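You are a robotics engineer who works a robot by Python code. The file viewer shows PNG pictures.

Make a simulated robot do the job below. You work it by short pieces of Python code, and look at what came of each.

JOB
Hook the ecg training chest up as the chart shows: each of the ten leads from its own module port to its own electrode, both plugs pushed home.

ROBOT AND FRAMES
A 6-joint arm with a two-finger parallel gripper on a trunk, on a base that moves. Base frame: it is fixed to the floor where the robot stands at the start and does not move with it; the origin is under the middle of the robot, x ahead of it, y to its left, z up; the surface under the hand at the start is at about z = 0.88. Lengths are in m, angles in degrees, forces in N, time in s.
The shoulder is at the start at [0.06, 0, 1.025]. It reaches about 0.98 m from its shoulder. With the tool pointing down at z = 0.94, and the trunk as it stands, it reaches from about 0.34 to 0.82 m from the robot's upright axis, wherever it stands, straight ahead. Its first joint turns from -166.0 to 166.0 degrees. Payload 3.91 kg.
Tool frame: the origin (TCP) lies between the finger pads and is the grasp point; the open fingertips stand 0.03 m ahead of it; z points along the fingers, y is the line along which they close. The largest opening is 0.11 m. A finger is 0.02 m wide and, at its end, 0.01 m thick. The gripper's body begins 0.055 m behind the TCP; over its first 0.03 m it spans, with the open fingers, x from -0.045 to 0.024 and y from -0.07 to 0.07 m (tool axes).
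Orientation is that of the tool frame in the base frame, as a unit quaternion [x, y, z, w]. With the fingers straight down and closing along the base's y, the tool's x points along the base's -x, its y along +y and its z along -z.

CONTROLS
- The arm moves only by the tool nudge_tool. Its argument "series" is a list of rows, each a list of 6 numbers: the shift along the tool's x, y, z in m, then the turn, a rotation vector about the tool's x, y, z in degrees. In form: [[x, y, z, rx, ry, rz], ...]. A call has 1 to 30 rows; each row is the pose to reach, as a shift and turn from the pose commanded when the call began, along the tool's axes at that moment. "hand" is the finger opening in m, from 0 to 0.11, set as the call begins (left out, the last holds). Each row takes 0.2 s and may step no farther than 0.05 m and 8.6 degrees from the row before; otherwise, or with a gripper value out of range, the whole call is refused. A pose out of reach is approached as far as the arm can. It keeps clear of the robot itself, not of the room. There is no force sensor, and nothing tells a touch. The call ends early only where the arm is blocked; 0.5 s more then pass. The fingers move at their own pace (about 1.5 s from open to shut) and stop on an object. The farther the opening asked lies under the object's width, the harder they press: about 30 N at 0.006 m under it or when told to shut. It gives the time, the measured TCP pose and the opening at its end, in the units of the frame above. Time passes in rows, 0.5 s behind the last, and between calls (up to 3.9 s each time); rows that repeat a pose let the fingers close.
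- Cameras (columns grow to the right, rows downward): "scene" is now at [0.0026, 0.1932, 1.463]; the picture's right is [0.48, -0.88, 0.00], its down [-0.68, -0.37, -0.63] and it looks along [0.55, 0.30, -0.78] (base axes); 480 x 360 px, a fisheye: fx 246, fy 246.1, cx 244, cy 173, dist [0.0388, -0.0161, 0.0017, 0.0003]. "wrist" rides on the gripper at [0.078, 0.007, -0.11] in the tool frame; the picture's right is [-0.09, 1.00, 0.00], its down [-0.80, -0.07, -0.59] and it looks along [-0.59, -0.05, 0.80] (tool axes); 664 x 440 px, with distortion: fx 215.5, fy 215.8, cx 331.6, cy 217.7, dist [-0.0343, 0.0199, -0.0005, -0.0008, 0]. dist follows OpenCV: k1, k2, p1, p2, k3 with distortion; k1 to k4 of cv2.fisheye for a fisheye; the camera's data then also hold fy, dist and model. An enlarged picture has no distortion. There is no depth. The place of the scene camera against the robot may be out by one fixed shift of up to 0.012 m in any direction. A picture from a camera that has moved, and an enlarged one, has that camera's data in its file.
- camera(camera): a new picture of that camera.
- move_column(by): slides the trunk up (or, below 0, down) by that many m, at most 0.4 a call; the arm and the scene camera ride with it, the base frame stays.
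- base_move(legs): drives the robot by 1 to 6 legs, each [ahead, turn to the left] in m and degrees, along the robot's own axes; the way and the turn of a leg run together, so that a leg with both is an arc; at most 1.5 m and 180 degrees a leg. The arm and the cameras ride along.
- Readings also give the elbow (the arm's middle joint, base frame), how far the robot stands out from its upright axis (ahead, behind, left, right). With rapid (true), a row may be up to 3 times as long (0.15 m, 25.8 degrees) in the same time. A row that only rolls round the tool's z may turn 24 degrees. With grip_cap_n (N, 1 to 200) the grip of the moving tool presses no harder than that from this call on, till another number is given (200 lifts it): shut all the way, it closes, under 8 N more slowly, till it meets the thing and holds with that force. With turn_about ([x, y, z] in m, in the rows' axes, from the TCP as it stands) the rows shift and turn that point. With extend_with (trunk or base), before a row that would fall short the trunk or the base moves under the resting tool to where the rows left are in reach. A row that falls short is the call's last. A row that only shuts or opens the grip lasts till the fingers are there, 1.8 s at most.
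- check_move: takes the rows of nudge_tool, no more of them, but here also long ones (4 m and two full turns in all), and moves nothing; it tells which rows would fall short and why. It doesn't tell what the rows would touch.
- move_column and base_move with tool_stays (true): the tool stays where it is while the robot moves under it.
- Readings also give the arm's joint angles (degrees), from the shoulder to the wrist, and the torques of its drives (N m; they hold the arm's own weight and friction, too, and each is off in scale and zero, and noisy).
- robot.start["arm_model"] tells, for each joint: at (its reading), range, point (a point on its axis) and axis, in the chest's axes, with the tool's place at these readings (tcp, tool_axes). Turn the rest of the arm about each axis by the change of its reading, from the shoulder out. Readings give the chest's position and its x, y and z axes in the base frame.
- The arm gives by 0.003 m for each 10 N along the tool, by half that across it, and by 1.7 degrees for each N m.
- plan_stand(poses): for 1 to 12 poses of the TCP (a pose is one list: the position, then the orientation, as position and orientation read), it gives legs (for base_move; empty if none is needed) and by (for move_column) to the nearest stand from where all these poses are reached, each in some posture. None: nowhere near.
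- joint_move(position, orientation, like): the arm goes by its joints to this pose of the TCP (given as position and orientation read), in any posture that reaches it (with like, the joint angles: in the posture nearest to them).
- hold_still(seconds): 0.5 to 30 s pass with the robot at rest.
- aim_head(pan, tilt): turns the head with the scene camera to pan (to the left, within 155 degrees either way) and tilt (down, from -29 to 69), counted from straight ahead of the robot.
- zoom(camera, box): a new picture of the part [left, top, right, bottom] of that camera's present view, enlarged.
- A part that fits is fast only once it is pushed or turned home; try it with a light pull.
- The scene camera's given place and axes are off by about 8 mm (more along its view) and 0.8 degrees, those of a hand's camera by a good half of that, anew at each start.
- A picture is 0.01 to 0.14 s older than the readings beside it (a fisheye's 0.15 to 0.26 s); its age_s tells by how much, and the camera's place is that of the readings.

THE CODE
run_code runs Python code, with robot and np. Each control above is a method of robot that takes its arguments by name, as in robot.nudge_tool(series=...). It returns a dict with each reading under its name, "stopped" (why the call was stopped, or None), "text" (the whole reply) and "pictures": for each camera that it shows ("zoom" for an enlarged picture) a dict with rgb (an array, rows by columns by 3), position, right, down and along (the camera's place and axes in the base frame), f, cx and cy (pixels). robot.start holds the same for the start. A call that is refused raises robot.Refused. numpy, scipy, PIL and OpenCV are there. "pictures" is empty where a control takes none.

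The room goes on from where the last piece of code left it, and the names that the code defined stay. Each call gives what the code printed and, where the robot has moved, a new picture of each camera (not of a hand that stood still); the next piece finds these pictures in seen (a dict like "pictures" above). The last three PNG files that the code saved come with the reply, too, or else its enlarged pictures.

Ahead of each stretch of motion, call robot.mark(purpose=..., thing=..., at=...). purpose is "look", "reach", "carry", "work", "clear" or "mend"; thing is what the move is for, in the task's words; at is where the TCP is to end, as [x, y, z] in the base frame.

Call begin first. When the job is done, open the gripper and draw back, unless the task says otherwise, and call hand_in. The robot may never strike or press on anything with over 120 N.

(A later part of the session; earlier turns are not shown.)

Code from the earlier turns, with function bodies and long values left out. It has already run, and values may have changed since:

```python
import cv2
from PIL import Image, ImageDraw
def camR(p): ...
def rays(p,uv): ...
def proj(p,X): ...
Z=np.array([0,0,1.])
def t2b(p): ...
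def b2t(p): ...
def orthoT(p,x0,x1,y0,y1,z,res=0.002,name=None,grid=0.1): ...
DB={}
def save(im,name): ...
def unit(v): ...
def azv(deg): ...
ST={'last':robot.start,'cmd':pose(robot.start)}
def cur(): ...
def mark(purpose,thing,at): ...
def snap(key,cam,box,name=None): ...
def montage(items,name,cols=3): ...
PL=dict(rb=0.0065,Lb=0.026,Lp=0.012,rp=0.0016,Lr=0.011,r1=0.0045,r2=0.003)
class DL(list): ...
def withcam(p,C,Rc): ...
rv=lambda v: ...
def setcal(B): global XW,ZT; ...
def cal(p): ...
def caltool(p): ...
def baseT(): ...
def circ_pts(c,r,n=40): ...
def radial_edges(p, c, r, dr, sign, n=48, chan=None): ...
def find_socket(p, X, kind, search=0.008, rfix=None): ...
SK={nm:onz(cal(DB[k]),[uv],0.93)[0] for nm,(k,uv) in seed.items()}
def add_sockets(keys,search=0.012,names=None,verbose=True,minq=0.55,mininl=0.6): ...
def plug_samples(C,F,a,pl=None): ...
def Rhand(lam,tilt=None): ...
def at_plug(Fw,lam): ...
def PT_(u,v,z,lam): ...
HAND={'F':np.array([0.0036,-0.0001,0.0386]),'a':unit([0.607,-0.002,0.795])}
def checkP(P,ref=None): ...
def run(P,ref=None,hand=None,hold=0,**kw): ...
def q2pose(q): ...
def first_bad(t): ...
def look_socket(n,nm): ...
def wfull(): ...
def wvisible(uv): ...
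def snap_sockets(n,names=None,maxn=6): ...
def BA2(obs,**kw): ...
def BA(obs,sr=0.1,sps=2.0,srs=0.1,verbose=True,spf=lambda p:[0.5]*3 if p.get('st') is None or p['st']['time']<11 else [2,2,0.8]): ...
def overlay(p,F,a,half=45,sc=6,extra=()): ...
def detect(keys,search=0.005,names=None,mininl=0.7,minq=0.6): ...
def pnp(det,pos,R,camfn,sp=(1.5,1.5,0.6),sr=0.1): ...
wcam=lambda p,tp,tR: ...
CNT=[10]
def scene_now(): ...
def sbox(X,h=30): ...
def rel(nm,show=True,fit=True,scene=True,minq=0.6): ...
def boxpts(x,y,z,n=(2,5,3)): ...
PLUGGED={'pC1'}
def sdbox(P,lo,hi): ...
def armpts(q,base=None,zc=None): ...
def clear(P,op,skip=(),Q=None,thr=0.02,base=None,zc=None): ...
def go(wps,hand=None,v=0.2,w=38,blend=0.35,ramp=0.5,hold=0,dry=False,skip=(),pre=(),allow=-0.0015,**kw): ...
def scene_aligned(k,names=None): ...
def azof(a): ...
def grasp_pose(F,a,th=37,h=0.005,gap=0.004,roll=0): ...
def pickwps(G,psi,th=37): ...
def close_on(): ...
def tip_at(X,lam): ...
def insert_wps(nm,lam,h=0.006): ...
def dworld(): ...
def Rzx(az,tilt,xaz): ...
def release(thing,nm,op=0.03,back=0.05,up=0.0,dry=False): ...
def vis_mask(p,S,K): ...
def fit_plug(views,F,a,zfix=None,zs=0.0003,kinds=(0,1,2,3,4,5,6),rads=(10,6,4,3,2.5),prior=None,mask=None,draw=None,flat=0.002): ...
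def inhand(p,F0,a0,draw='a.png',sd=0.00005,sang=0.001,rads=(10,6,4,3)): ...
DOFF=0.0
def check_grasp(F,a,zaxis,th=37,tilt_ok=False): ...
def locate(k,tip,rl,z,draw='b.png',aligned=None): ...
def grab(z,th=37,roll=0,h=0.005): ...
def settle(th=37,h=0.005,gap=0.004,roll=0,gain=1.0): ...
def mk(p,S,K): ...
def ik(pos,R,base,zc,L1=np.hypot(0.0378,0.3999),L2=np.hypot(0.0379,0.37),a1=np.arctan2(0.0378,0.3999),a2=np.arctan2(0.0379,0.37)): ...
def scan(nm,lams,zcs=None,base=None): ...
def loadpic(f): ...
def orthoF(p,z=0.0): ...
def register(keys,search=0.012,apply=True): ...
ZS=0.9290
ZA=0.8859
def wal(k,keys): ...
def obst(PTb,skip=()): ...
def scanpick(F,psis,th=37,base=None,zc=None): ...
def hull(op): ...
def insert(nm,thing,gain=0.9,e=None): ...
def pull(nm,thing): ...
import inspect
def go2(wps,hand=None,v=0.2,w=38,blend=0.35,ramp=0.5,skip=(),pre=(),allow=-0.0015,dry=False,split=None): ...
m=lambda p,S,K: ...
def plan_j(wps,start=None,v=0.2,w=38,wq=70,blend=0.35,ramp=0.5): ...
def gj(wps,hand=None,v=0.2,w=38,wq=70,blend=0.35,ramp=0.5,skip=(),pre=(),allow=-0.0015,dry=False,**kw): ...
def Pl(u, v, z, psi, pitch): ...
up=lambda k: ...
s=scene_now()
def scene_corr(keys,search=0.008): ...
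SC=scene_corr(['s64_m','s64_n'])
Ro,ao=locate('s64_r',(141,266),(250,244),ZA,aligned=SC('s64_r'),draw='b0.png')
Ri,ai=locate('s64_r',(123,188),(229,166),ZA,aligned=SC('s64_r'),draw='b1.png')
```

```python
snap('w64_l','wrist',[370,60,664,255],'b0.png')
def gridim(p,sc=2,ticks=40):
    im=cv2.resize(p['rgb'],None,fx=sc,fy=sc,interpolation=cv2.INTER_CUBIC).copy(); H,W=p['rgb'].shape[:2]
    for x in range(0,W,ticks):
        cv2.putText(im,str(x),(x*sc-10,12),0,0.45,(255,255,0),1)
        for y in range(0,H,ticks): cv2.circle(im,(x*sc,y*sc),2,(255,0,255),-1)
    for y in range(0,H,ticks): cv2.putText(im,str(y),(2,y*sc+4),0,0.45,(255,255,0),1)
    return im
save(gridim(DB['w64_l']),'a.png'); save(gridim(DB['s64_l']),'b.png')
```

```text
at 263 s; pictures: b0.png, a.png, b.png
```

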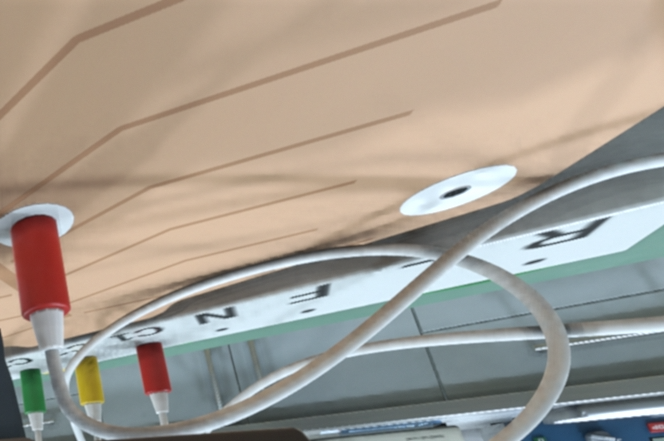

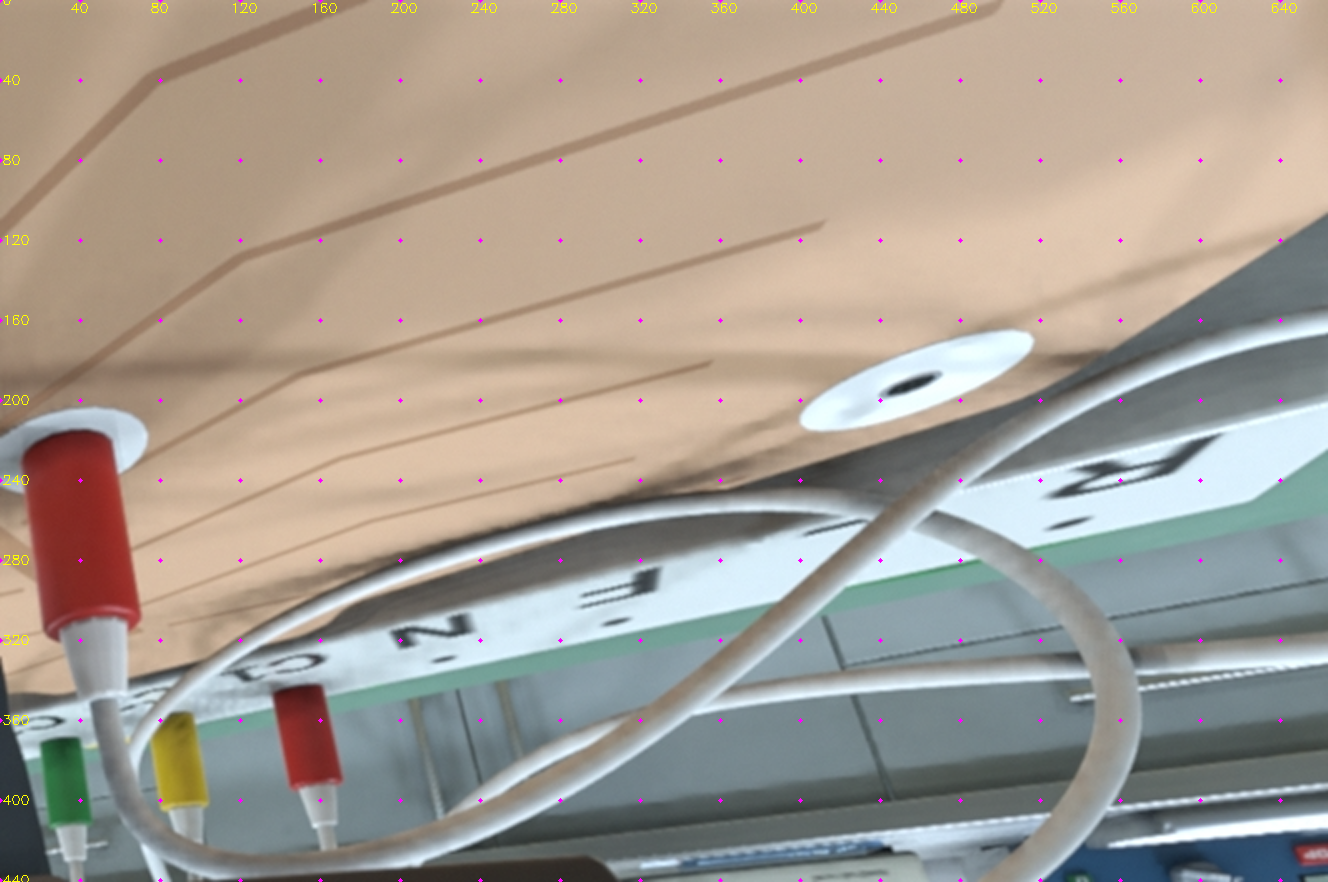

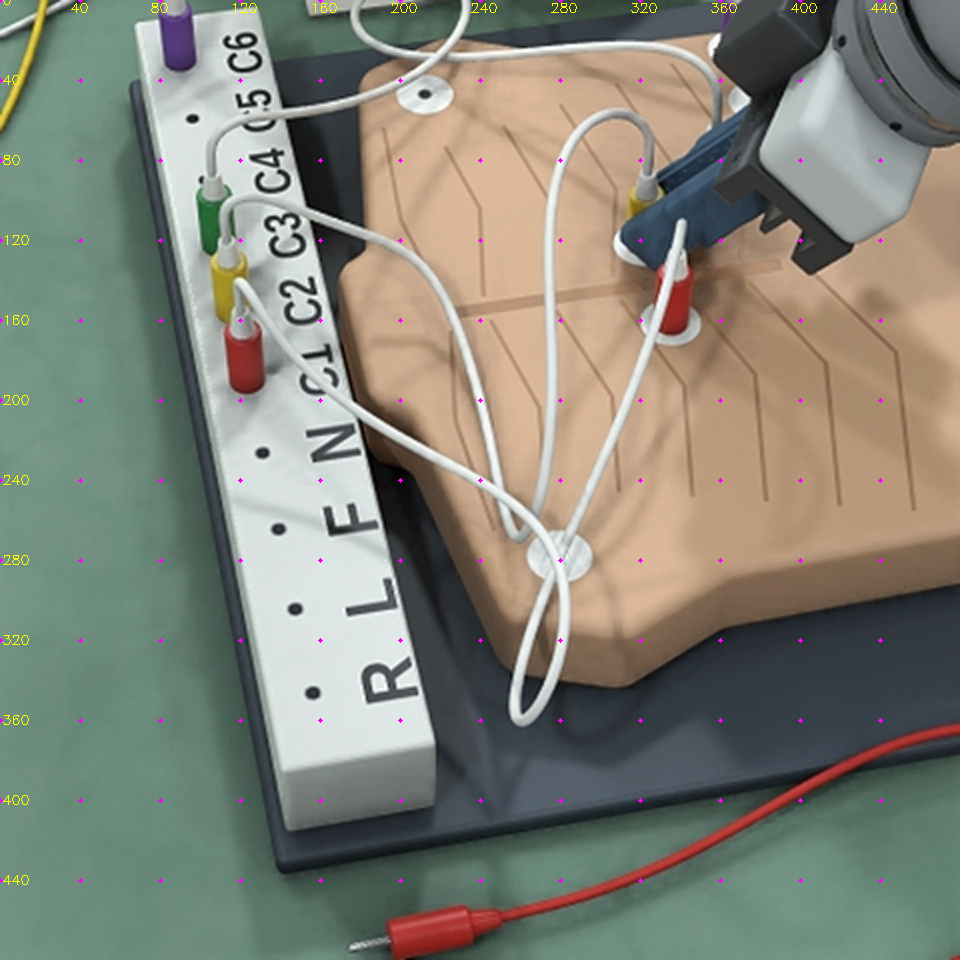

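```python
def polyd(pts,n=200):
    pts=np.array(pts,float); s=np.r_[0,np.cumsum(np.linalg.norm(np.diff(pts,axis=0),axis=1))]; t=np.linspace(0,s[-1],n); return np.c_[np.interp(t,s,pts[:,0]),np.interp(t,s,pts[:,1])]
def tri_curve(pa,A,pb,Bp):
    da=rays(pa,np.array(A,float)); db=rays(pb,polyd(Bp,600)); oa=np.array(pa['position']); ob=np.array(pb['position']); out=[]
    for d in da:
        d=unit(d); e=db/np.linalg.norm(db,axis=1)[:,None]; n=np.cross(d,e); dist=((ob-oa)@n.T)/np.linalg.norm(n,axis=1); j=np.argmin(np.abs(dist))
        t=np.linalg.lstsq(np.c_[d,-e[j]],ob-oa,rcond=None)[0]; X=oa+d*t[0]; out.append(np.r_[b2t(X)[:2],X[2]-ZS,dist[j]])
    return np.array(out)
sl=SC('s64_l'); wl=cal(DB['w64_l'])
print('C1 from electrode'); print(tri_curve(wl,[(220,418),(290,380),(350,345),(400,300),(450,252),(490,220),(540,193),(600,172),(660,160)],sl,[(341,112),(335,140),(325,175),(305,225),(285,268),(270,305),(260,335),(257,355),(262,362)]).round(3))
print('C1 from port'); print(tri_curve(wl,[(240,398),(280,373),(340,352),(420,340),(500,334),(600,328),(660,323)],sl,[(120,142),(135,165),(160,193),(200,220),(240,240),(265,258),(280,285),(283,315),(275,345),(262,362)]).round(3))
print('C2 from port'); print(tri_curve(wl,[(110,328),(170,295),(240,270),(320,255),(400,250),(460,260),(520,290)],sl,[(150,103),(200,125),(222,150),(238,195),(248,240),(255,265),(260,270)]).round(3))
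print('C2 from el'); print(tri_curve(wl,[(520,290),(555,325),(560,365),(545,405),(510,438)],sl,[(260,270),(270,250),(276,200),(274,140),(277,90)]).round(3))
```

```text
C1 from electrode
[[ 0.585  0.615  0.057  0.   ]
 [ 0.594  0.629  0.049  0.   ]
 [ 0.602  0.643  0.042  0.   ]
 [ 0.612  0.655  0.032  0.   ]
 [ 0.624  0.67   0.019 -0.   ]
 [ 0.634  0.681  0.01   0.   ]
 [ 0.643  0.694  0.003  0.   ]
 [ 0.651  0.709 -0.001  0.   ]
 [ 0.657  0.721 -0.002 -0.   ]]
C1 from port
[[ 0.706  0.616  0.037  0.   ]
 [ 0.691  0.631  0.031 -0.   ]
 [ 0.675  0.649  0.03  -0.   ]
 [ 0.66   0.666  0.033 -0.   ]
 [ 0.652  0.68   0.037 -0.   ]
 [ 0.647  0.695  0.04   0.   ]
 [ 0.646  0.703  0.042 -0.   ]]
C2 from port
[[ 0.651  0.58   0.009  0.   ]
 [ 0.648  0.604  0.003 -0.   ]
 [ 0.648  0.627  0.    -0.   ]
 [ 0.649  0.649  0.002 -0.   ]
 [ 0.65   0.667  0.007  0.   ]
 [ 0.649  0.678  0.015  0.   ]
 [ 0.651  0.687  0.026 -0.   ]]
C2 from el
[[ 0.65   0.686  0.026 -0.   ]
 [ 0.648  0.689  0.038  0.   ]
 [ 0.644  0.685  0.048 -0.   ]
 [ 0.642  0.679  0.058 -0.   ]
 [ 0.638  0.671  0.065 -0.   ]]
at 263 s; pictures: none, as the robot has not moved
```

```python
Cc=Ri-ai*0.013; ag=azv(-4); Fg=Cc+ag*0.013; G=grasp_pose(Fg,ag,37)
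clear([G],0.023,thr=0.03)
pn,Rn=ST['neutral']; back=(pn-Rn[:,2]*0.06,Rn)
w=[back,(t2b([0.53,0.62,1.06]),Rzx(-28,40,100)),(t2b([0.60,0.75,1.04]),Rzx(-12,48,35)),(G[0]+Z*0.07-ag*0.02,G[1]),(G[0]+Z*0.025,G[1])]
print(gj(w,hand=0.0165,pre=[(pn,Rn)]*3,skip=['eC2'],dry=True))
print(release('C2 plug in electrode C2','eC2',op=0.0165,back=0.06,dry=True))
```

```text
near: finger-table 1.2@0; finger-board 3.3@0; body-chest 12.2@0; finger-module 12.4@0; block-board 17.4@0; block-table 19.4@0
rows 30 ok True Dmax 0.556 end [ 21.  46. 132.  72.  54.   2.] min [  21.   30.   99.   54.   43. -129.] max [ 28.  48. 133.  72.  57.   6.] step 7.4
   near: finger-eC3 0.9@0; finger-eC1 2.1@0; finger-chest 2.7@0; finger-module 16.2@29; body-chest 18.9@29; finger-board 19.4@29
True
rows 7 ok True Dmax 0.556 end [  25.   42.  101.   55.   47. -125.] min [  21.   42.   99.   55.   43. -129.] max [  25.   48.  101.   61.   47. -125.] step 2.1
   near: finger-eC3 0.9@0; finger-eC1 2.1@0; finger-chest 2.7@0
True
at 263 s; pictures: scene, wrist
```

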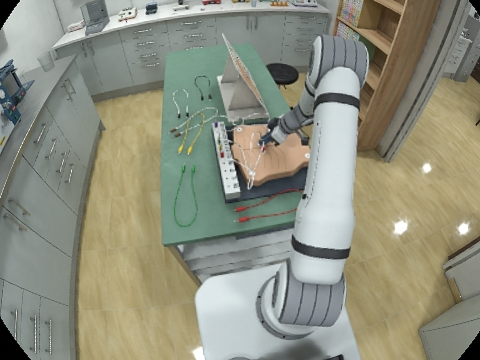

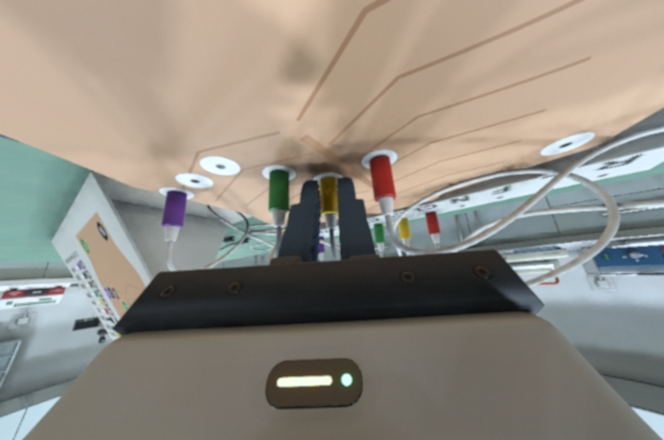

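```python
release('C2 plug in electrode C2','eC2',op=0.0165,back=0.06)
mark('reach','R lead (red), first plug',G[0])
gj(w[1:],hand=0.023)
def hover_fit(F,a,z,box=[252,110,412,216]):
    CNT[0]+=1; k='w%d_g'%CNT[0]; snap(k,'wrist',box); wv=cal(DB[k]); ims=DL(); m=lambda p,S,K:np.where(K==1,0.2,1.0)
    F1,a1,info=fit_plug([wv],F,a,zfix=z,zs=0.0002,rads=(24,16,10,6,3),mask=m,draw=ims); print('hover fit',b2t(F1),'az %.1f'%azof(a1),info,'moved mm',(b2t(F1-F)*1000).round(1))
    ims.append(DB[k]['rgb']); montage(ims,'a.png',2); return F1,a1
F1,a1=hover_fit(Ri,ai,ZA)
snap('s65','scene',sbox(t2b([0.66,0.76,0.92]),45),'b.png')
```

```text
rows 7 ok True Dmax 0.556 end [  25.   42.  101.   55.   47. -125.] min [  21.   42.   99.   55.   43. -129.] max [  25.   48.  101.   61.   47. -125.] step 2.1
   near: finger-eC3 0.9@0; finger-eC1 2.1@0; finger-chest 2.7@0
t 265.3 stop None tcpT [0.5265 0.5703 1.009 ] err(mm,T) [ 1.  -0.8  0.8] rot err [-0.22  0.02  0.26] open 0.0165 zc 1.1738 q [24.5, 41.6, 0.0, 102.1, 56.0, 46.3, -126.2] tau [-0.07, -24.75, 0.05, -5.82, 0.41, 0.48, -0.01]
rows 25 ok True Dmax 0.547 end [ 21.  46. 132.  72.  53.   2.] min [  21.   30.  101.   54.   47. -124.] max [ 29.  46. 133.  72.  57.   6.] step 7.5
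   near: finger-module 13.0@24; finger-board 18.6@24; body-chest 18.9@24
t 270.7 stop None tcpT [0.6789 0.785  0.9317] err(mm,T) [-0.3 -0.3  0.9] rot err [-0.08 -0.22 -0.07] open 0.0226 zc 1.1738 q [21.4, 46.2, 0.0, 132.7, 72.3, 53.7, 1.1] tau [0.87, -20.24, -0.06, -1.3, 0.19, 0.81, -0.08]
hover fit [0.7123 0.7856 0.8859] az 2.4 {'med': 0.22, 'inl': 28, 'n': 29} moved mm [0.5 1.2 0. ]
at 271 s; pictures: scene, wrist, a.png, b.png
```

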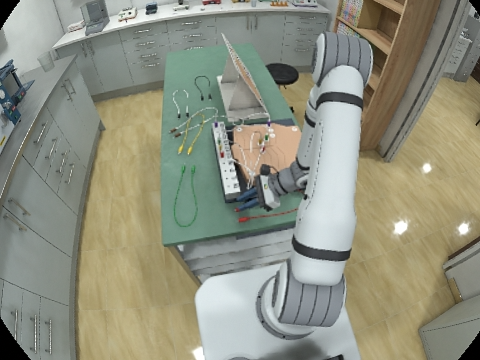

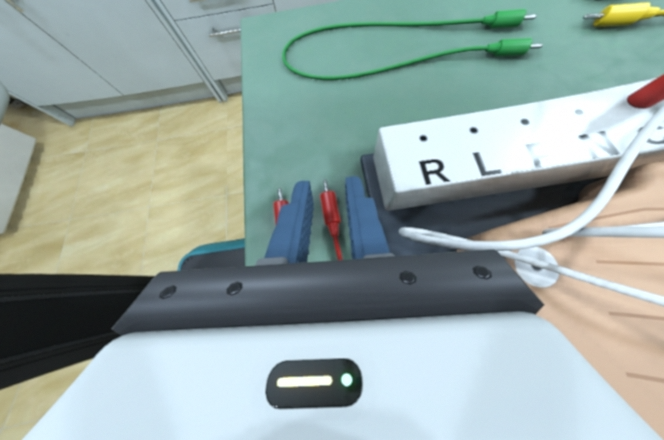

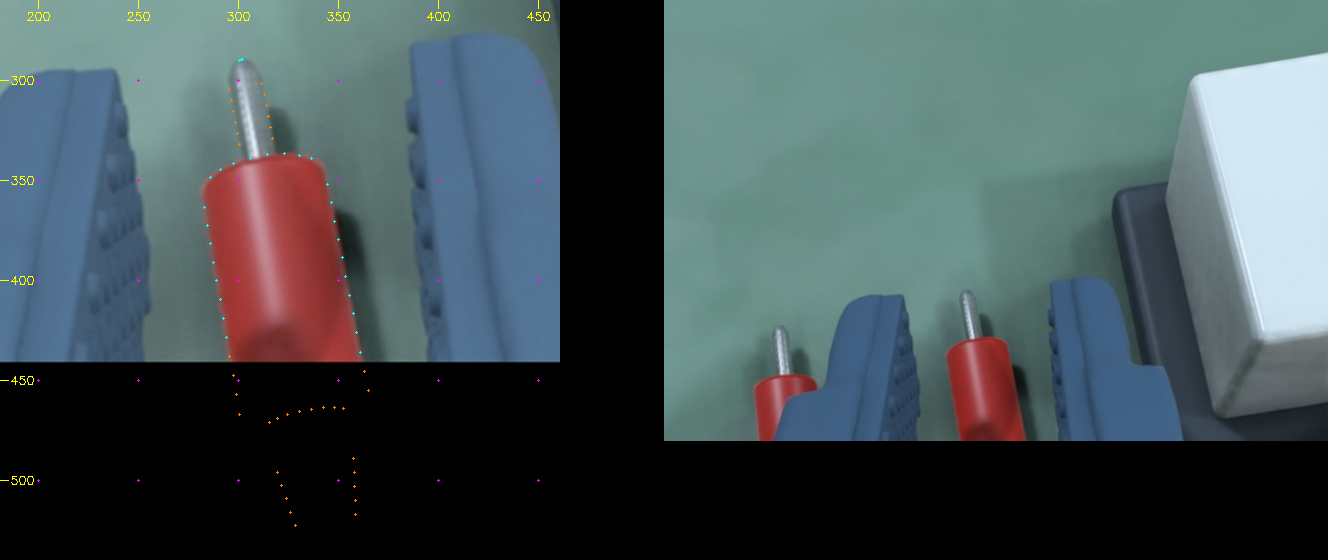

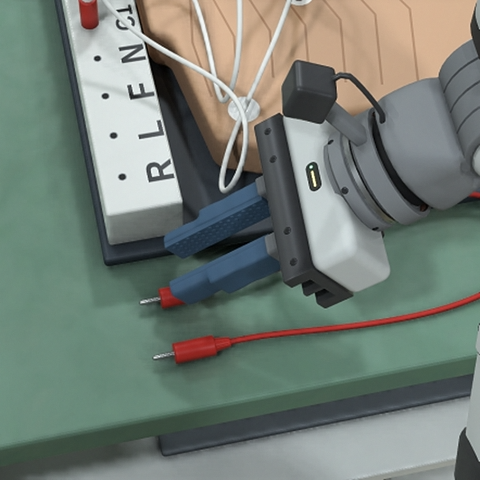

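```python
Cc=F1-a1*0.013; Fg=Cc+ag*0.013; G=grasp_pose(Fg,ag,37)
gj([(G[0]-Z*0.0004,G[1])],v=0.08,ramp=0.3)
check_grasp(F1,a1,ZA,37)
```

```text
rows 4 ok True Dmax 0.390 end [ 21.  50. 131.  74.  53.  -1.] min [ 21.  47. 131.  72.  53.  -1.] max [ 21.  50. 132.  74.  53.   1.] step 1.5
   near: finger-table 0.8@3; finger-board 4.5@3; finger-module 13.2@1; body-chest 13.3@3; block-board 18.1@3; block-table 19.0@3
t 272.0 stop None tcpT [0.6813 0.7877 0.9066] err(mm,T) [1.6 1.2 1.2] rot err [-0.14 -0.47 -0.07] open 0.0226 zc 1.1738 q [21.2, 50.4, 0.0, 131.5, 74.6, 52.8, -2.5] tau [0.34, -21.6, 0.02, -0.76, 0.14, 0.84, -0.07]
#65 plug [0.7135 0.7874 0.8868] az 2.4 {'med': 0.41, 'inl': 45, 'n': 52} z by size 0.8877
   offset from nominal grasp mm: along -0.6 down 0.2 side -2.0; yaw -6.5 corner above surface 1.5
at 272 s; pictures: scene, wrist, a.png
```

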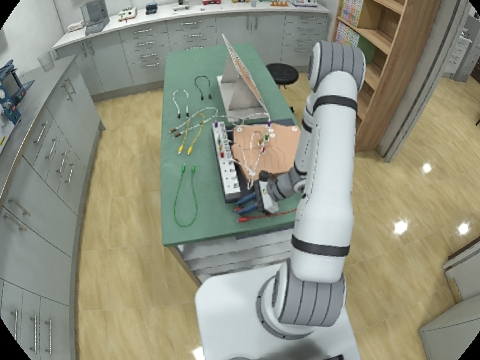

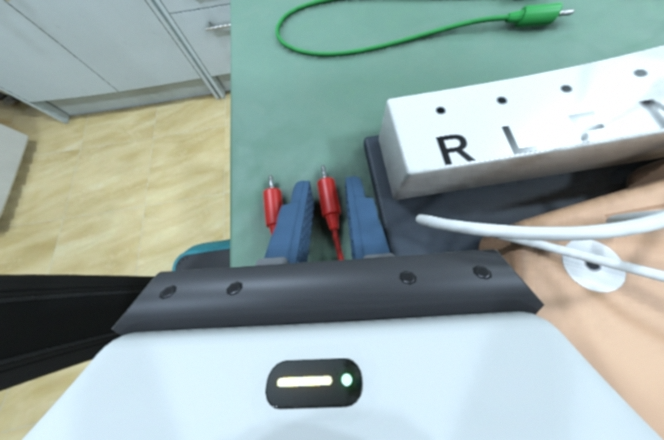

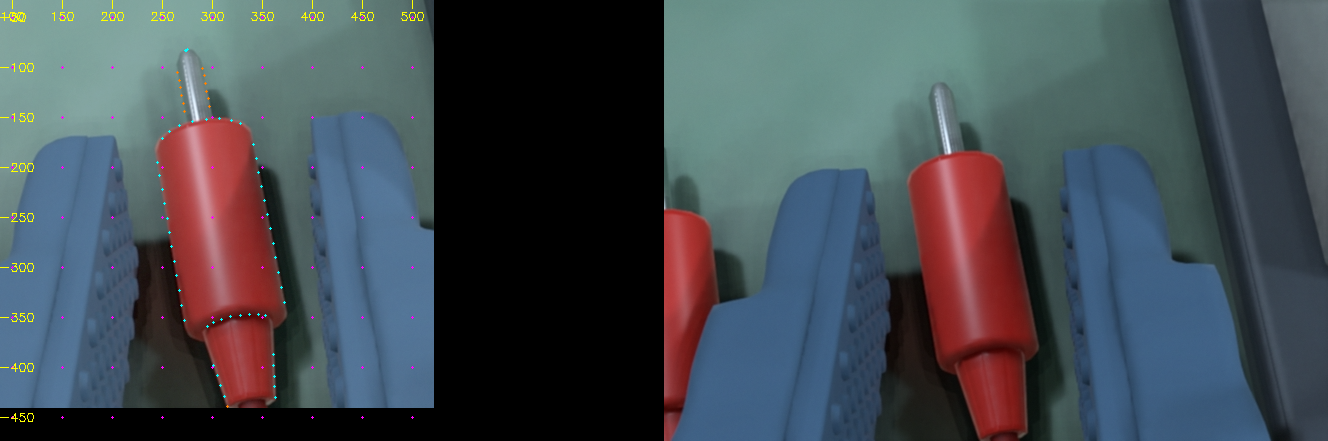

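```python
close_on()
def atF(u,v,z,R): return (t2b([u,v,z])-R@HAND['F'],R)
tp,tR=cur(); F0=b2t(tp+tR@HAND['F']); R0=ST['cmd'][1]; lam=162; e=SK['eR']
w=[atF(F0[0],F0[1]+0.003,F0[2]+0.05,R0),atF(0.69,0.785,0.985,Rzx(-6,50,35)),atF(0.655,0.755,1.005,Rzx(-12,43,95)),tip_at(e+azv(150)*0.035+Z*0.045,lam),tip_at(e+azv(150)*0.018+Z*0.028,lam),tip_at(e+Z*0.023,lam),tip_at(e+Z*0.006,lam)]
gj(w,dry=True)
```

```text
t 272.5 stop None tcpT [0.6815 0.7876 0.9064] err(mm,T) [1.8 1.2 1. ] rot err [-0.14 -0.47 -0.07] open 0.0117 zc 1.1738 q [21.2, 50.5, 0.0, 131.5, 74.7, 52.8, -2.5] tau [0.56, -20.74, -0.09, -0.77, 0.08, 0.89, -0.05]
in hand [ 0.0033 -0.0001  0.0375] [0.5955 0.0049 0.8034] {'med': 0.51, 'inl': 13, 'n': 21} along -0.7 down 0.1 finger low corner above face 3.4
rows 28 ok True Dmax 0.440 end [  20.   36.  122.   62.   42. -147.] min [  20.   27.  122.   55.   42. -147.] max [ 24.  49. 135.  73.  54.   2.] step 7.4
   near: finger-table 8.7@0; finger-board 11.0@0; body-chest 14.6@0; finger-module 19.8@0
at 273 s; pictures: scene, wrist, a.png
```

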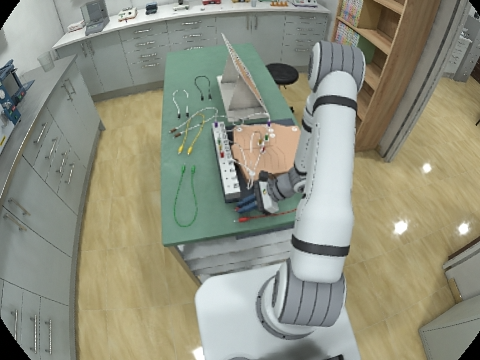

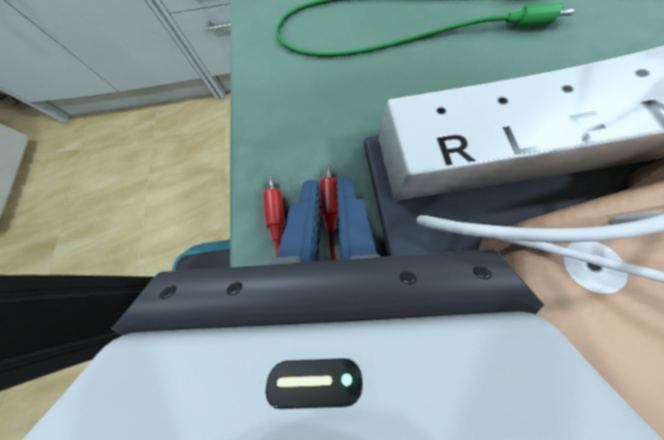

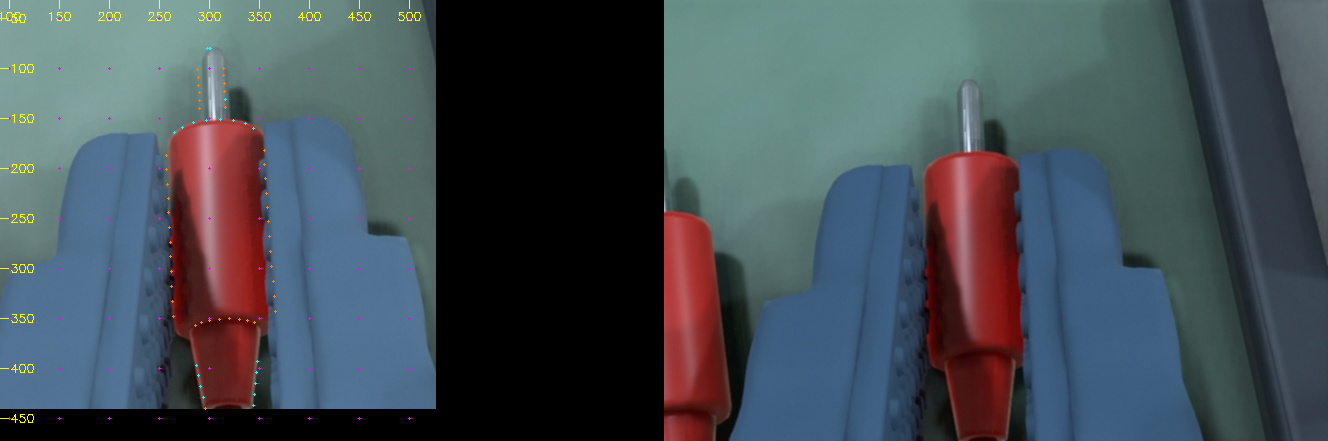

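```python
mark('carry','R plug to electrode R',w[-1][0])
gj(w)
rel('eR')
snap('s66','scene',sbox(t2b([0.62,0.76,0.92]),70),'b.png')
```

```text
rows 28 ok True Dmax 0.440 end [  20.   36.  122.   62.   42. -147.] min [  20.   27.  122.   55.   42. -147.] max [ 24.  49. 135.  73.  54.   2.] step 7.4
   near: finger-table 8.7@0; finger-board 11.0@0; body-chest 14.6@0; finger-module 19.8@0
t 278.6 stop None tcpT [0.6147 0.6834 0.9835] err(mm,T) [-1.   0.2  2.8] rot err [-0.16 -0.01 -0.39] open 0.0118 zc 1.1738 q [19.8, 35.6, 0.0, 122.9, 63.1, 42.0, -147.2] tau [0.47, -21.09, -0.02, -3.85, 0.4, 0.49, -0.08]
#67 pnp ['eR', 'pR', 'pL', 'pC5'] corr [-0.98  0.17 -0.16] sd [0.29 0.12 0.22] res max 0.7 | inhand d [-0.06  0.03 -0.09] [ 0.    -0.002 -0.   ] {'med': 0.56, 'inl': 19, 'n': 29}
   TIP-HOLE mm [-2.01  0.22  8.77] axis tilt [-0.05 -0.22]
at 279 s; pictures: scene, wrist, a.png, b.png
```

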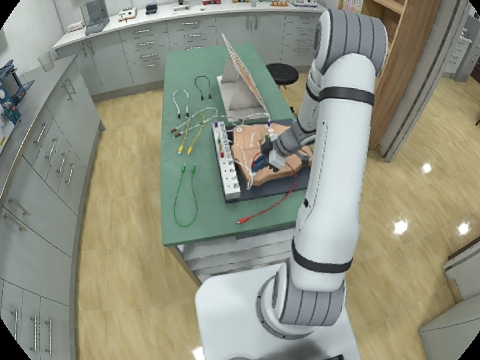

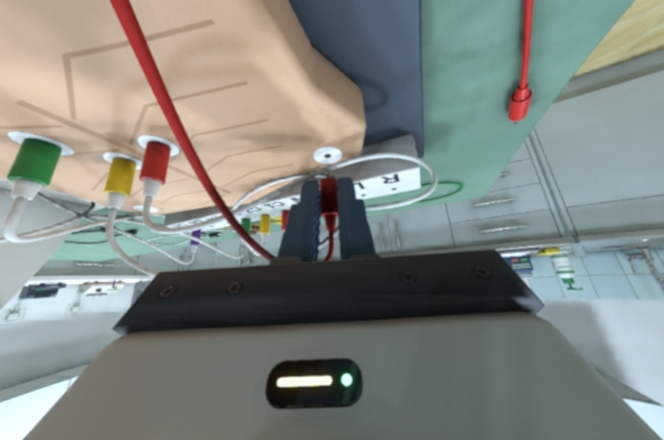

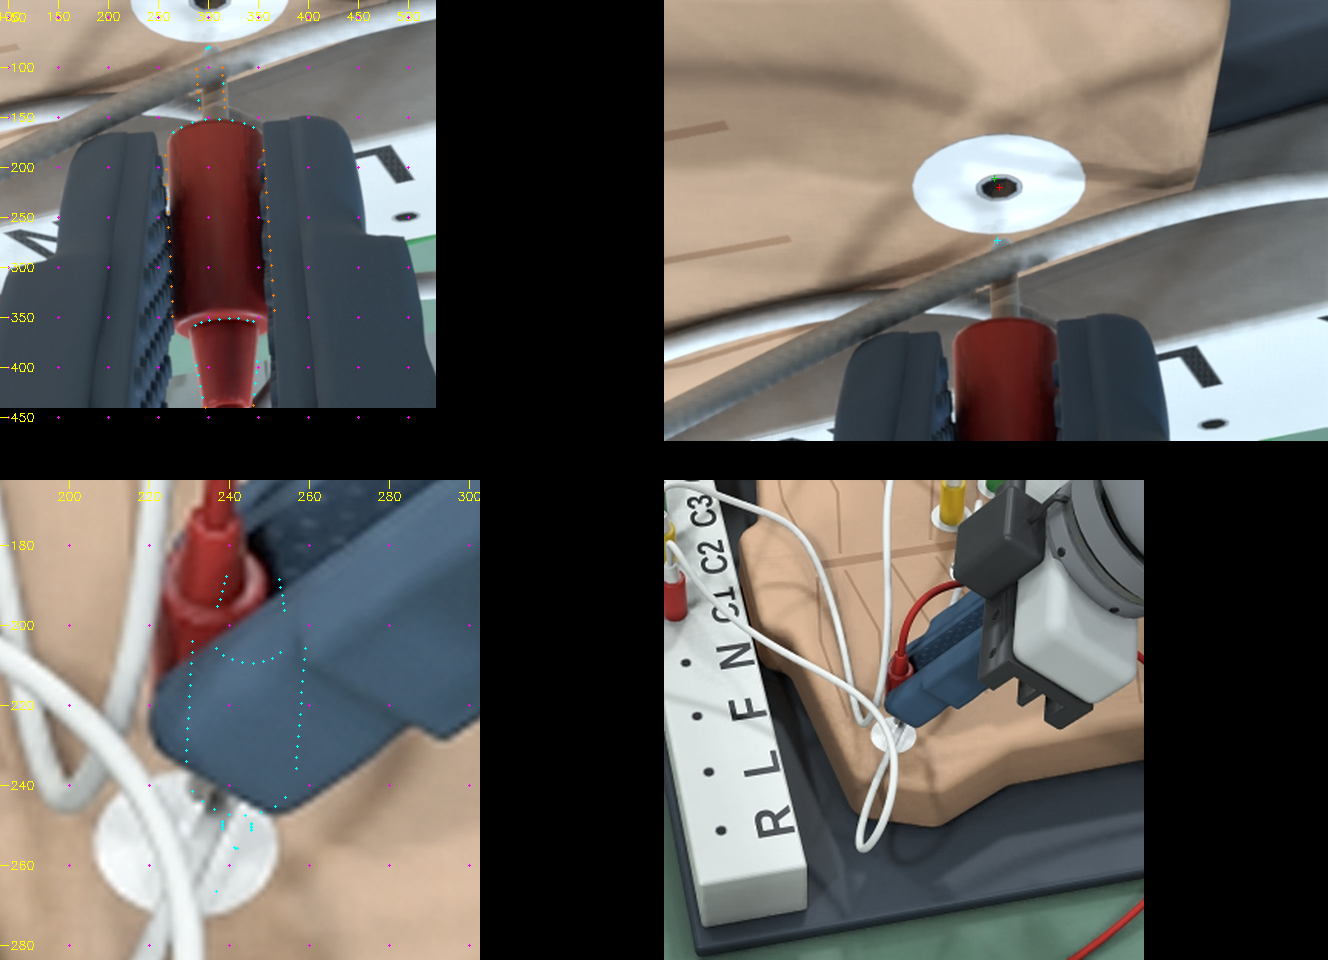

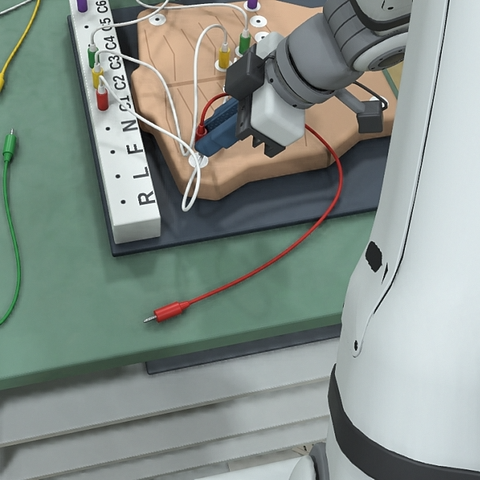

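```python
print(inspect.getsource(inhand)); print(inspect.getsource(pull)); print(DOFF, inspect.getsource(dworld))
p=snap('w67_z','wrist',[305,145,350,190])
wv=cal(p); tp,tR=cur(); Fh,ah=ST['rel']['F'],ST['rel']['a']
im=cv2.resize((255*(p['rgb']/255.)**0.7).astype(np.uint8),None,fx=2,fy=2,interpolation=cv2.INTER_CUBIC)
for s in np.linspace(0,PL['Lp'],5):
    for y in(-0.0017,0.0017):
        u=proj(wv,tp+tR@(Fh+ah*s+np.array([0,y,0])))[0]*2+0.5; cv2.circle(im,(int(u[0]),int(u[1])),2,(0,255,255),-1)
for s in np.linspace(0,-0.02,5):
    for y in(-0.0064,0.0064):
        u=proj(wv,tp+tR@(Fh+ah*s+np.array([0,y,0])))[0]*2+0.5; cv2.circle(im,(int(u[0]),int(u[1])),2,(0,255,255),-1)
save(im,'a.png'); print(p['f'],p['rgb'].shape, Fh,ah)
```

```text
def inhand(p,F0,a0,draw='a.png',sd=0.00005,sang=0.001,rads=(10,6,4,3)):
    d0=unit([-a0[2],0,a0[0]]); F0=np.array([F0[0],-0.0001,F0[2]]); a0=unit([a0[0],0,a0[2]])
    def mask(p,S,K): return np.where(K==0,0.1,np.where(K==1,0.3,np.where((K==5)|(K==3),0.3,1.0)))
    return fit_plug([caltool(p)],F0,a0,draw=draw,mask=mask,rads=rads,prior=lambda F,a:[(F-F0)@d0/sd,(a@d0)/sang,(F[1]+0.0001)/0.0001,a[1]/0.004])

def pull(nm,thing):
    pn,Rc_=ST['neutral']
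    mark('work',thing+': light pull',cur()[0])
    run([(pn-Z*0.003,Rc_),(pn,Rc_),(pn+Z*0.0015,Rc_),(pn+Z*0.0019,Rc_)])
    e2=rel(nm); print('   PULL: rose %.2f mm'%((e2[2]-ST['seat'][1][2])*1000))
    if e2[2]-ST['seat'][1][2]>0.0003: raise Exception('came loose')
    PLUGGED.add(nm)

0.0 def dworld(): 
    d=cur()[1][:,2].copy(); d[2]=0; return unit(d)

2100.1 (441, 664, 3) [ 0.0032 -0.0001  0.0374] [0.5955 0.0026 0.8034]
at 279 s; pictures: a.png
```

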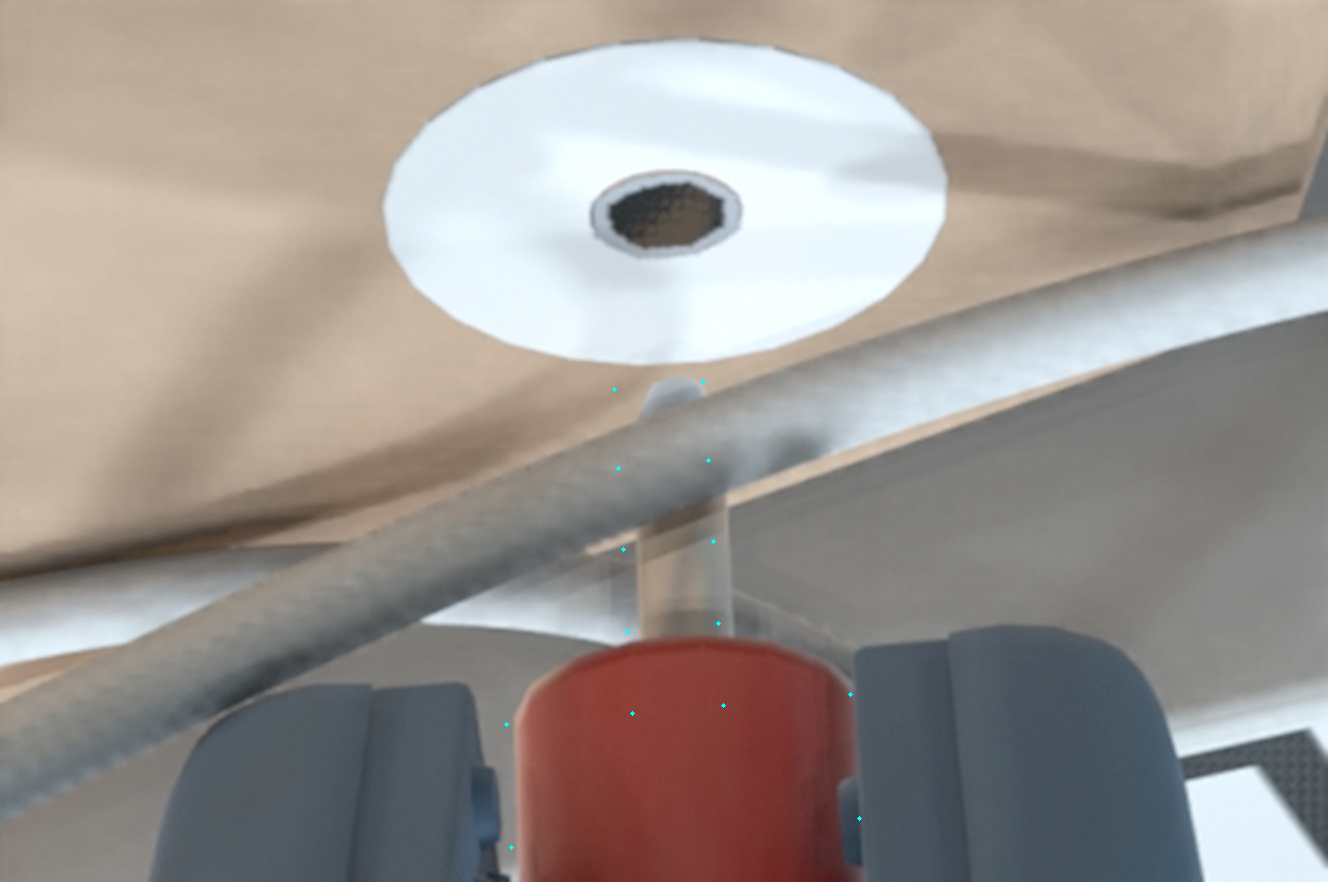

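```python
def fix_y(dy_tip):
    # plug sits slightly skew in the pads: remember the sideways offset of its tip
    ST['dy']=dy_tip
ST['dy']=0.00065
e=ST['rel']['e']+ST['rel']['tR'][:,1]*ST['dy']; print(b2t(e)*1000)
pc,Rc_=ST['cmd']; base_=pc-np.r_[e[:2],0]*0.8; dn=lambda h:-Z*(e[2]-h); bk=-azv(162)
mark('work','nudge the C1 cable aside at electrode R',base_+dn(0.002))
run([(base_+bk*0.004+dn(0.0085),Rc_),(base_+bk*0.007+dn(0.006),Rc_),(base_+bk*0.007+dn(0.0025),Rc_),(base_+bk*0.005+dn(0.0015),Rc_),(base_+bk*0.002+dn(0.0015),Rc_),(base_+dn(0.0015),Rc_)])
e=rel('eR'); snap('w68_z','wrist',[295,140,360,200],'b.png')
```

```text
[-1.8114  0.8407  8.7677]
t 280.3 stop None tcpT [0.6178 0.6821 0.9747] err(mm,T) [ 0.7 -0.4  1.3] rot err [-0.16 -0.01 -0.39] open 0.0118 zc 1.1737 q [19.5, 36.8, 0.0, 122.7, 64.4, 41.4, -148.5] tau [0.9, -20.63, -0.06, -4.23, 0.27, 0.65, -0.08]
#68 pnp ['eR', 'pR'] corr [-1.88  0.79 -0.21] sd [0.6  0.2  0.32] res max 0.4 | inhand d [-0.04  0.02 -0.06] [-0.    -0.001  0.   ] {'med': 0.77, 'inl': 21, 'n': 30}
   TIP-HOLE mm [ 0.21 -0.57 -0.1 ] axis tilt [-0.04 -0.22]
at 280 s; pictures: scene, wrist, a.png, b.png
```

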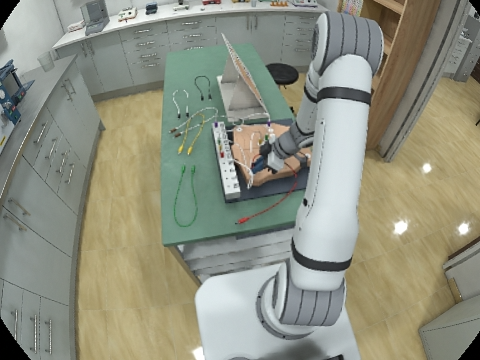

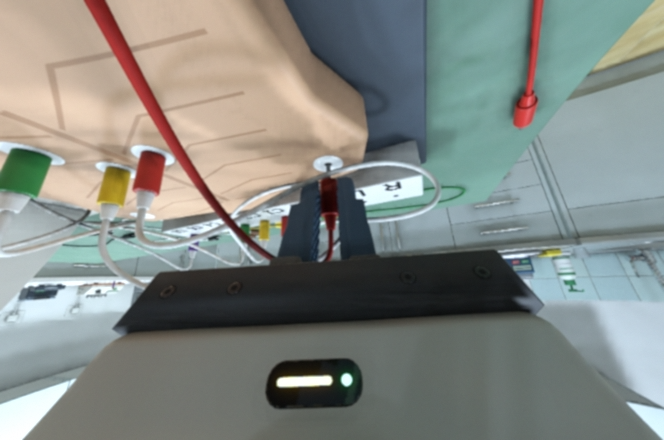

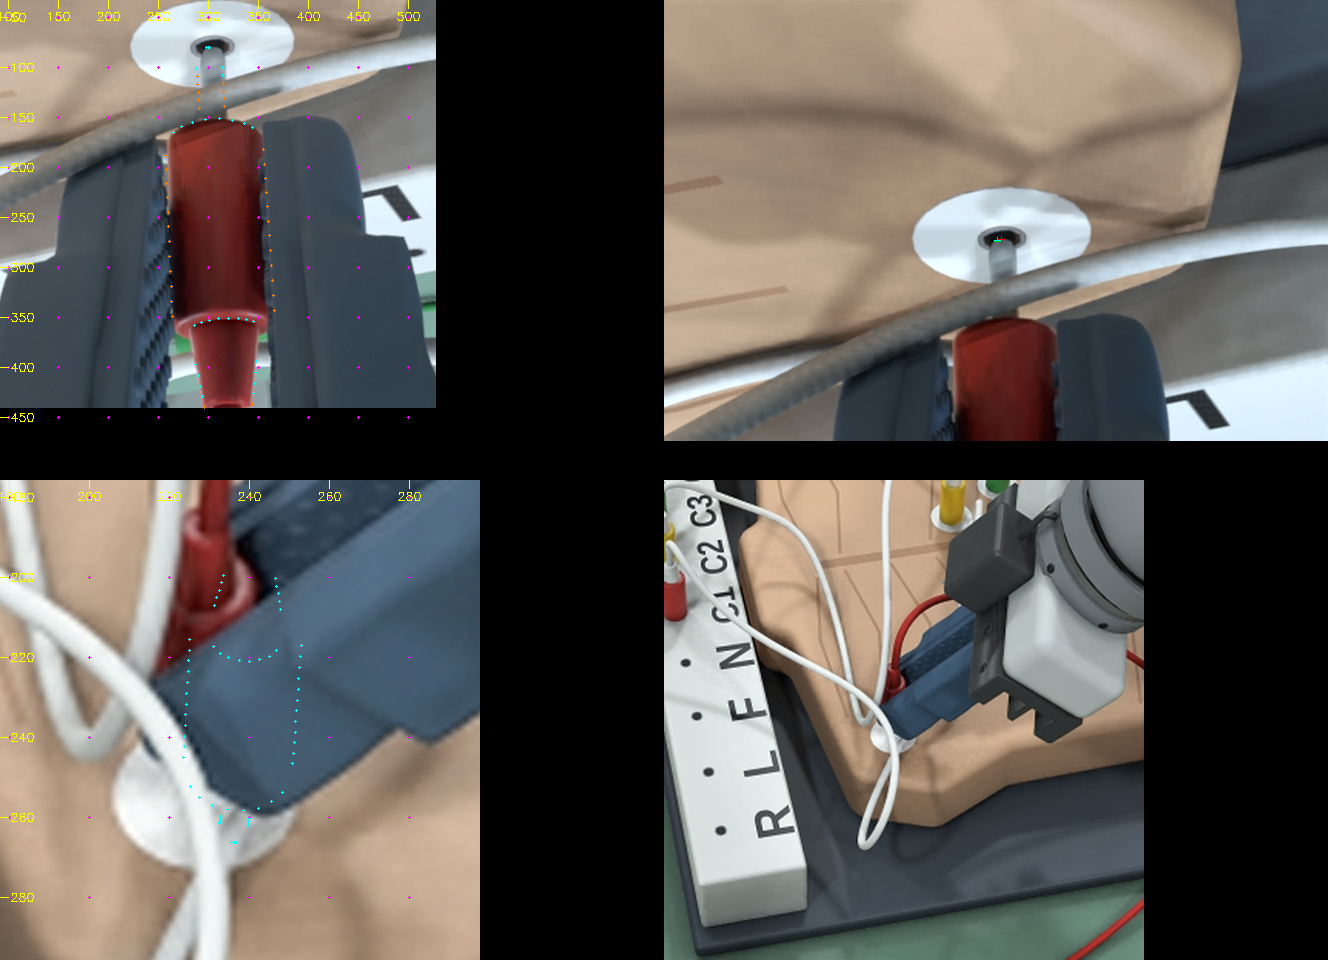

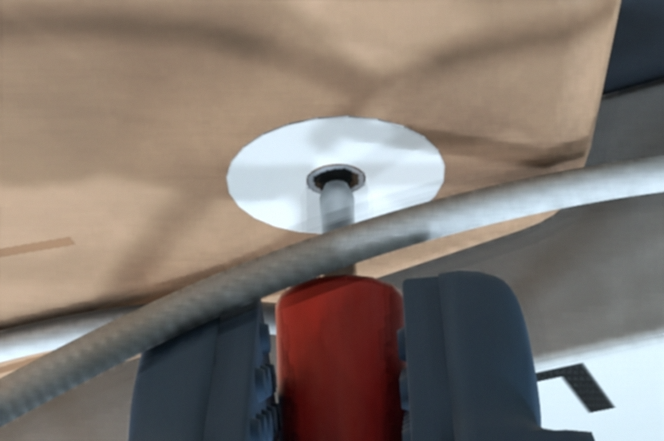

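```python
pc,Rc_=ST['cmd']; h=ST['rel']['e'][2]
mark('work','R plug in electrode R: push home',cur()[0]-Z*0.014)
run([(pc-Z*d,Rc_) for d in (0.002,0.0045,0.007,0.009)])
e=rel('eR'); snap('w69_z','wrist',[295,140,360,200],'b.png')
```

```text
t 281.3 stop None tcpT [0.6174 0.6829 0.9677] err(mm,T) [0.3 0.4 3.3] rot err [-0.26  0.03 -0.42] open 0.0118 zc 1.1747 q [19.5, 37.8, 0.0, 122.6, 65.3, 41.0, -149.8] tau [-0.09, -18.47, 0.03, -3.32, 0.3, 0.37, -0.03]
#69 pnp ['pR'] corr [-1.28  0.52 -0.61] sd [1.26 0.5  0.48] res max 0.5 | inhand d [-0.79  0.02 -1.06] [-0.    -0.005  0.   ] {'med': 1.21, 'inl': 9, 'n': 19}
   TIP-HOLE mm [ 0.31 -0.17 -6.26] axis tilt [-0.14 -0.54]
at 281 s; pictures: scene, wrist, a.png, b.png
```

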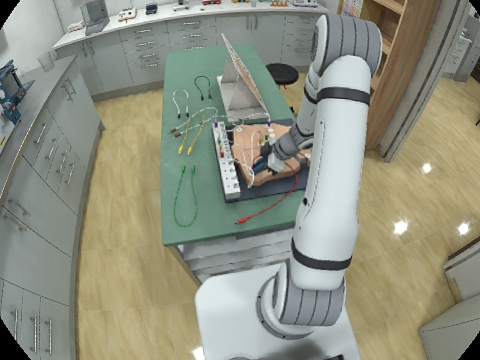

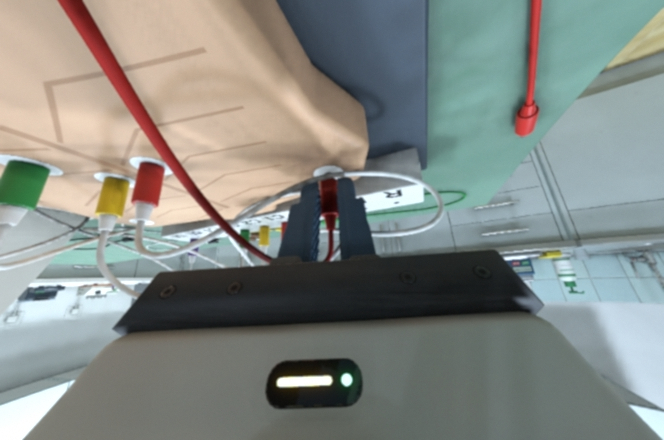

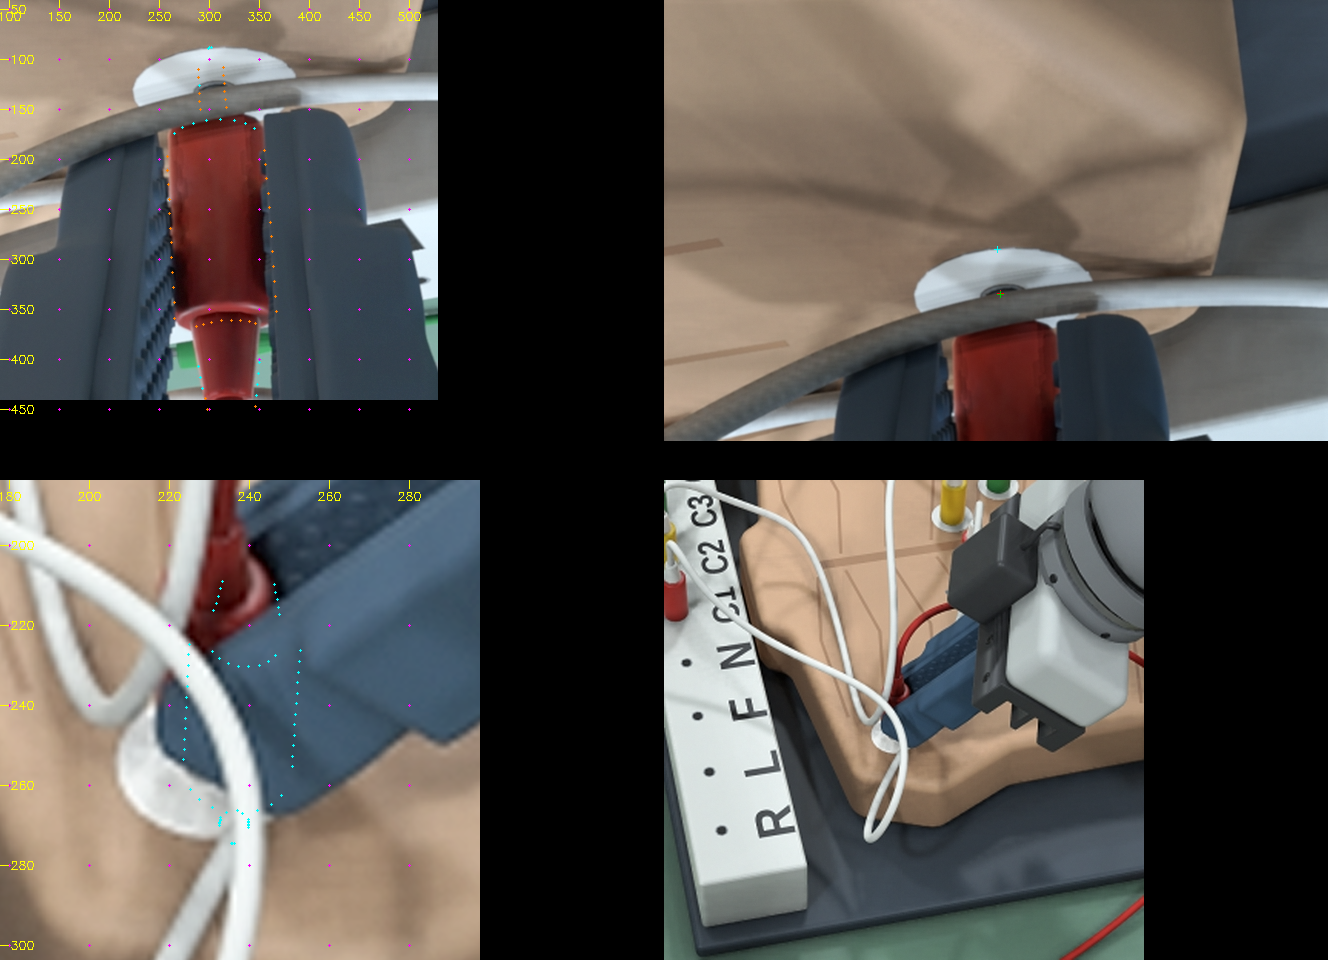

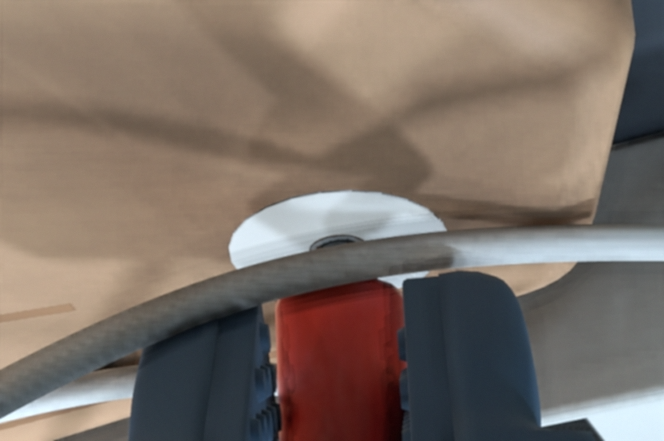

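```python
pc,Rc_=ST['cmd']; print(pc[2]); ST['neutral']=(pc-Z*0.005,Rc_)
run([(pc-Z*d,Rc_) for d in (0.002,0.0045,0.0075,0.010,0.011)])
print('depth by readings mm %.1f'%((cur()[0][2]-0.9747)*1000))
try: e=rel('eR')
except Exception as ex: print(ex)
snap('w70_z','wrist',[295,140,360,200],'b.png')
```

```text
0.9644149984864133
t 282.5 stop None tcpT [0.6168 0.6818 0.9605] err(mm,T) [-0.4 -0.7  7.1] rot err [-0.18 -0.5  -0.1 ] open 0.0118 zc 1.1737 q [19.8, 39.1, 0.0, 122.2, 66.2, 41.2, -151.3] tau [0.84, -12.73, -0.06, -2.48, -0.09, -1.62, -0.08]
depth by readings mm -14.2
#70 pnp ['pR'] corr [-0.46  1.07 -0.27] sd [1.23 0.5  0.43] res max 0.2 | inhand d [-1.    0.03 -1.34] [ 0.    -0.005  0.   ] {'med': 1.73, 'inl': 3, 'n': 15}
   TIP-HOLE mm [  0.98  -0.47 -12.6 ] axis tilt [ 0.4  -0.45]
at 283 s; pictures: scene, wrist, a.png, b.png
```

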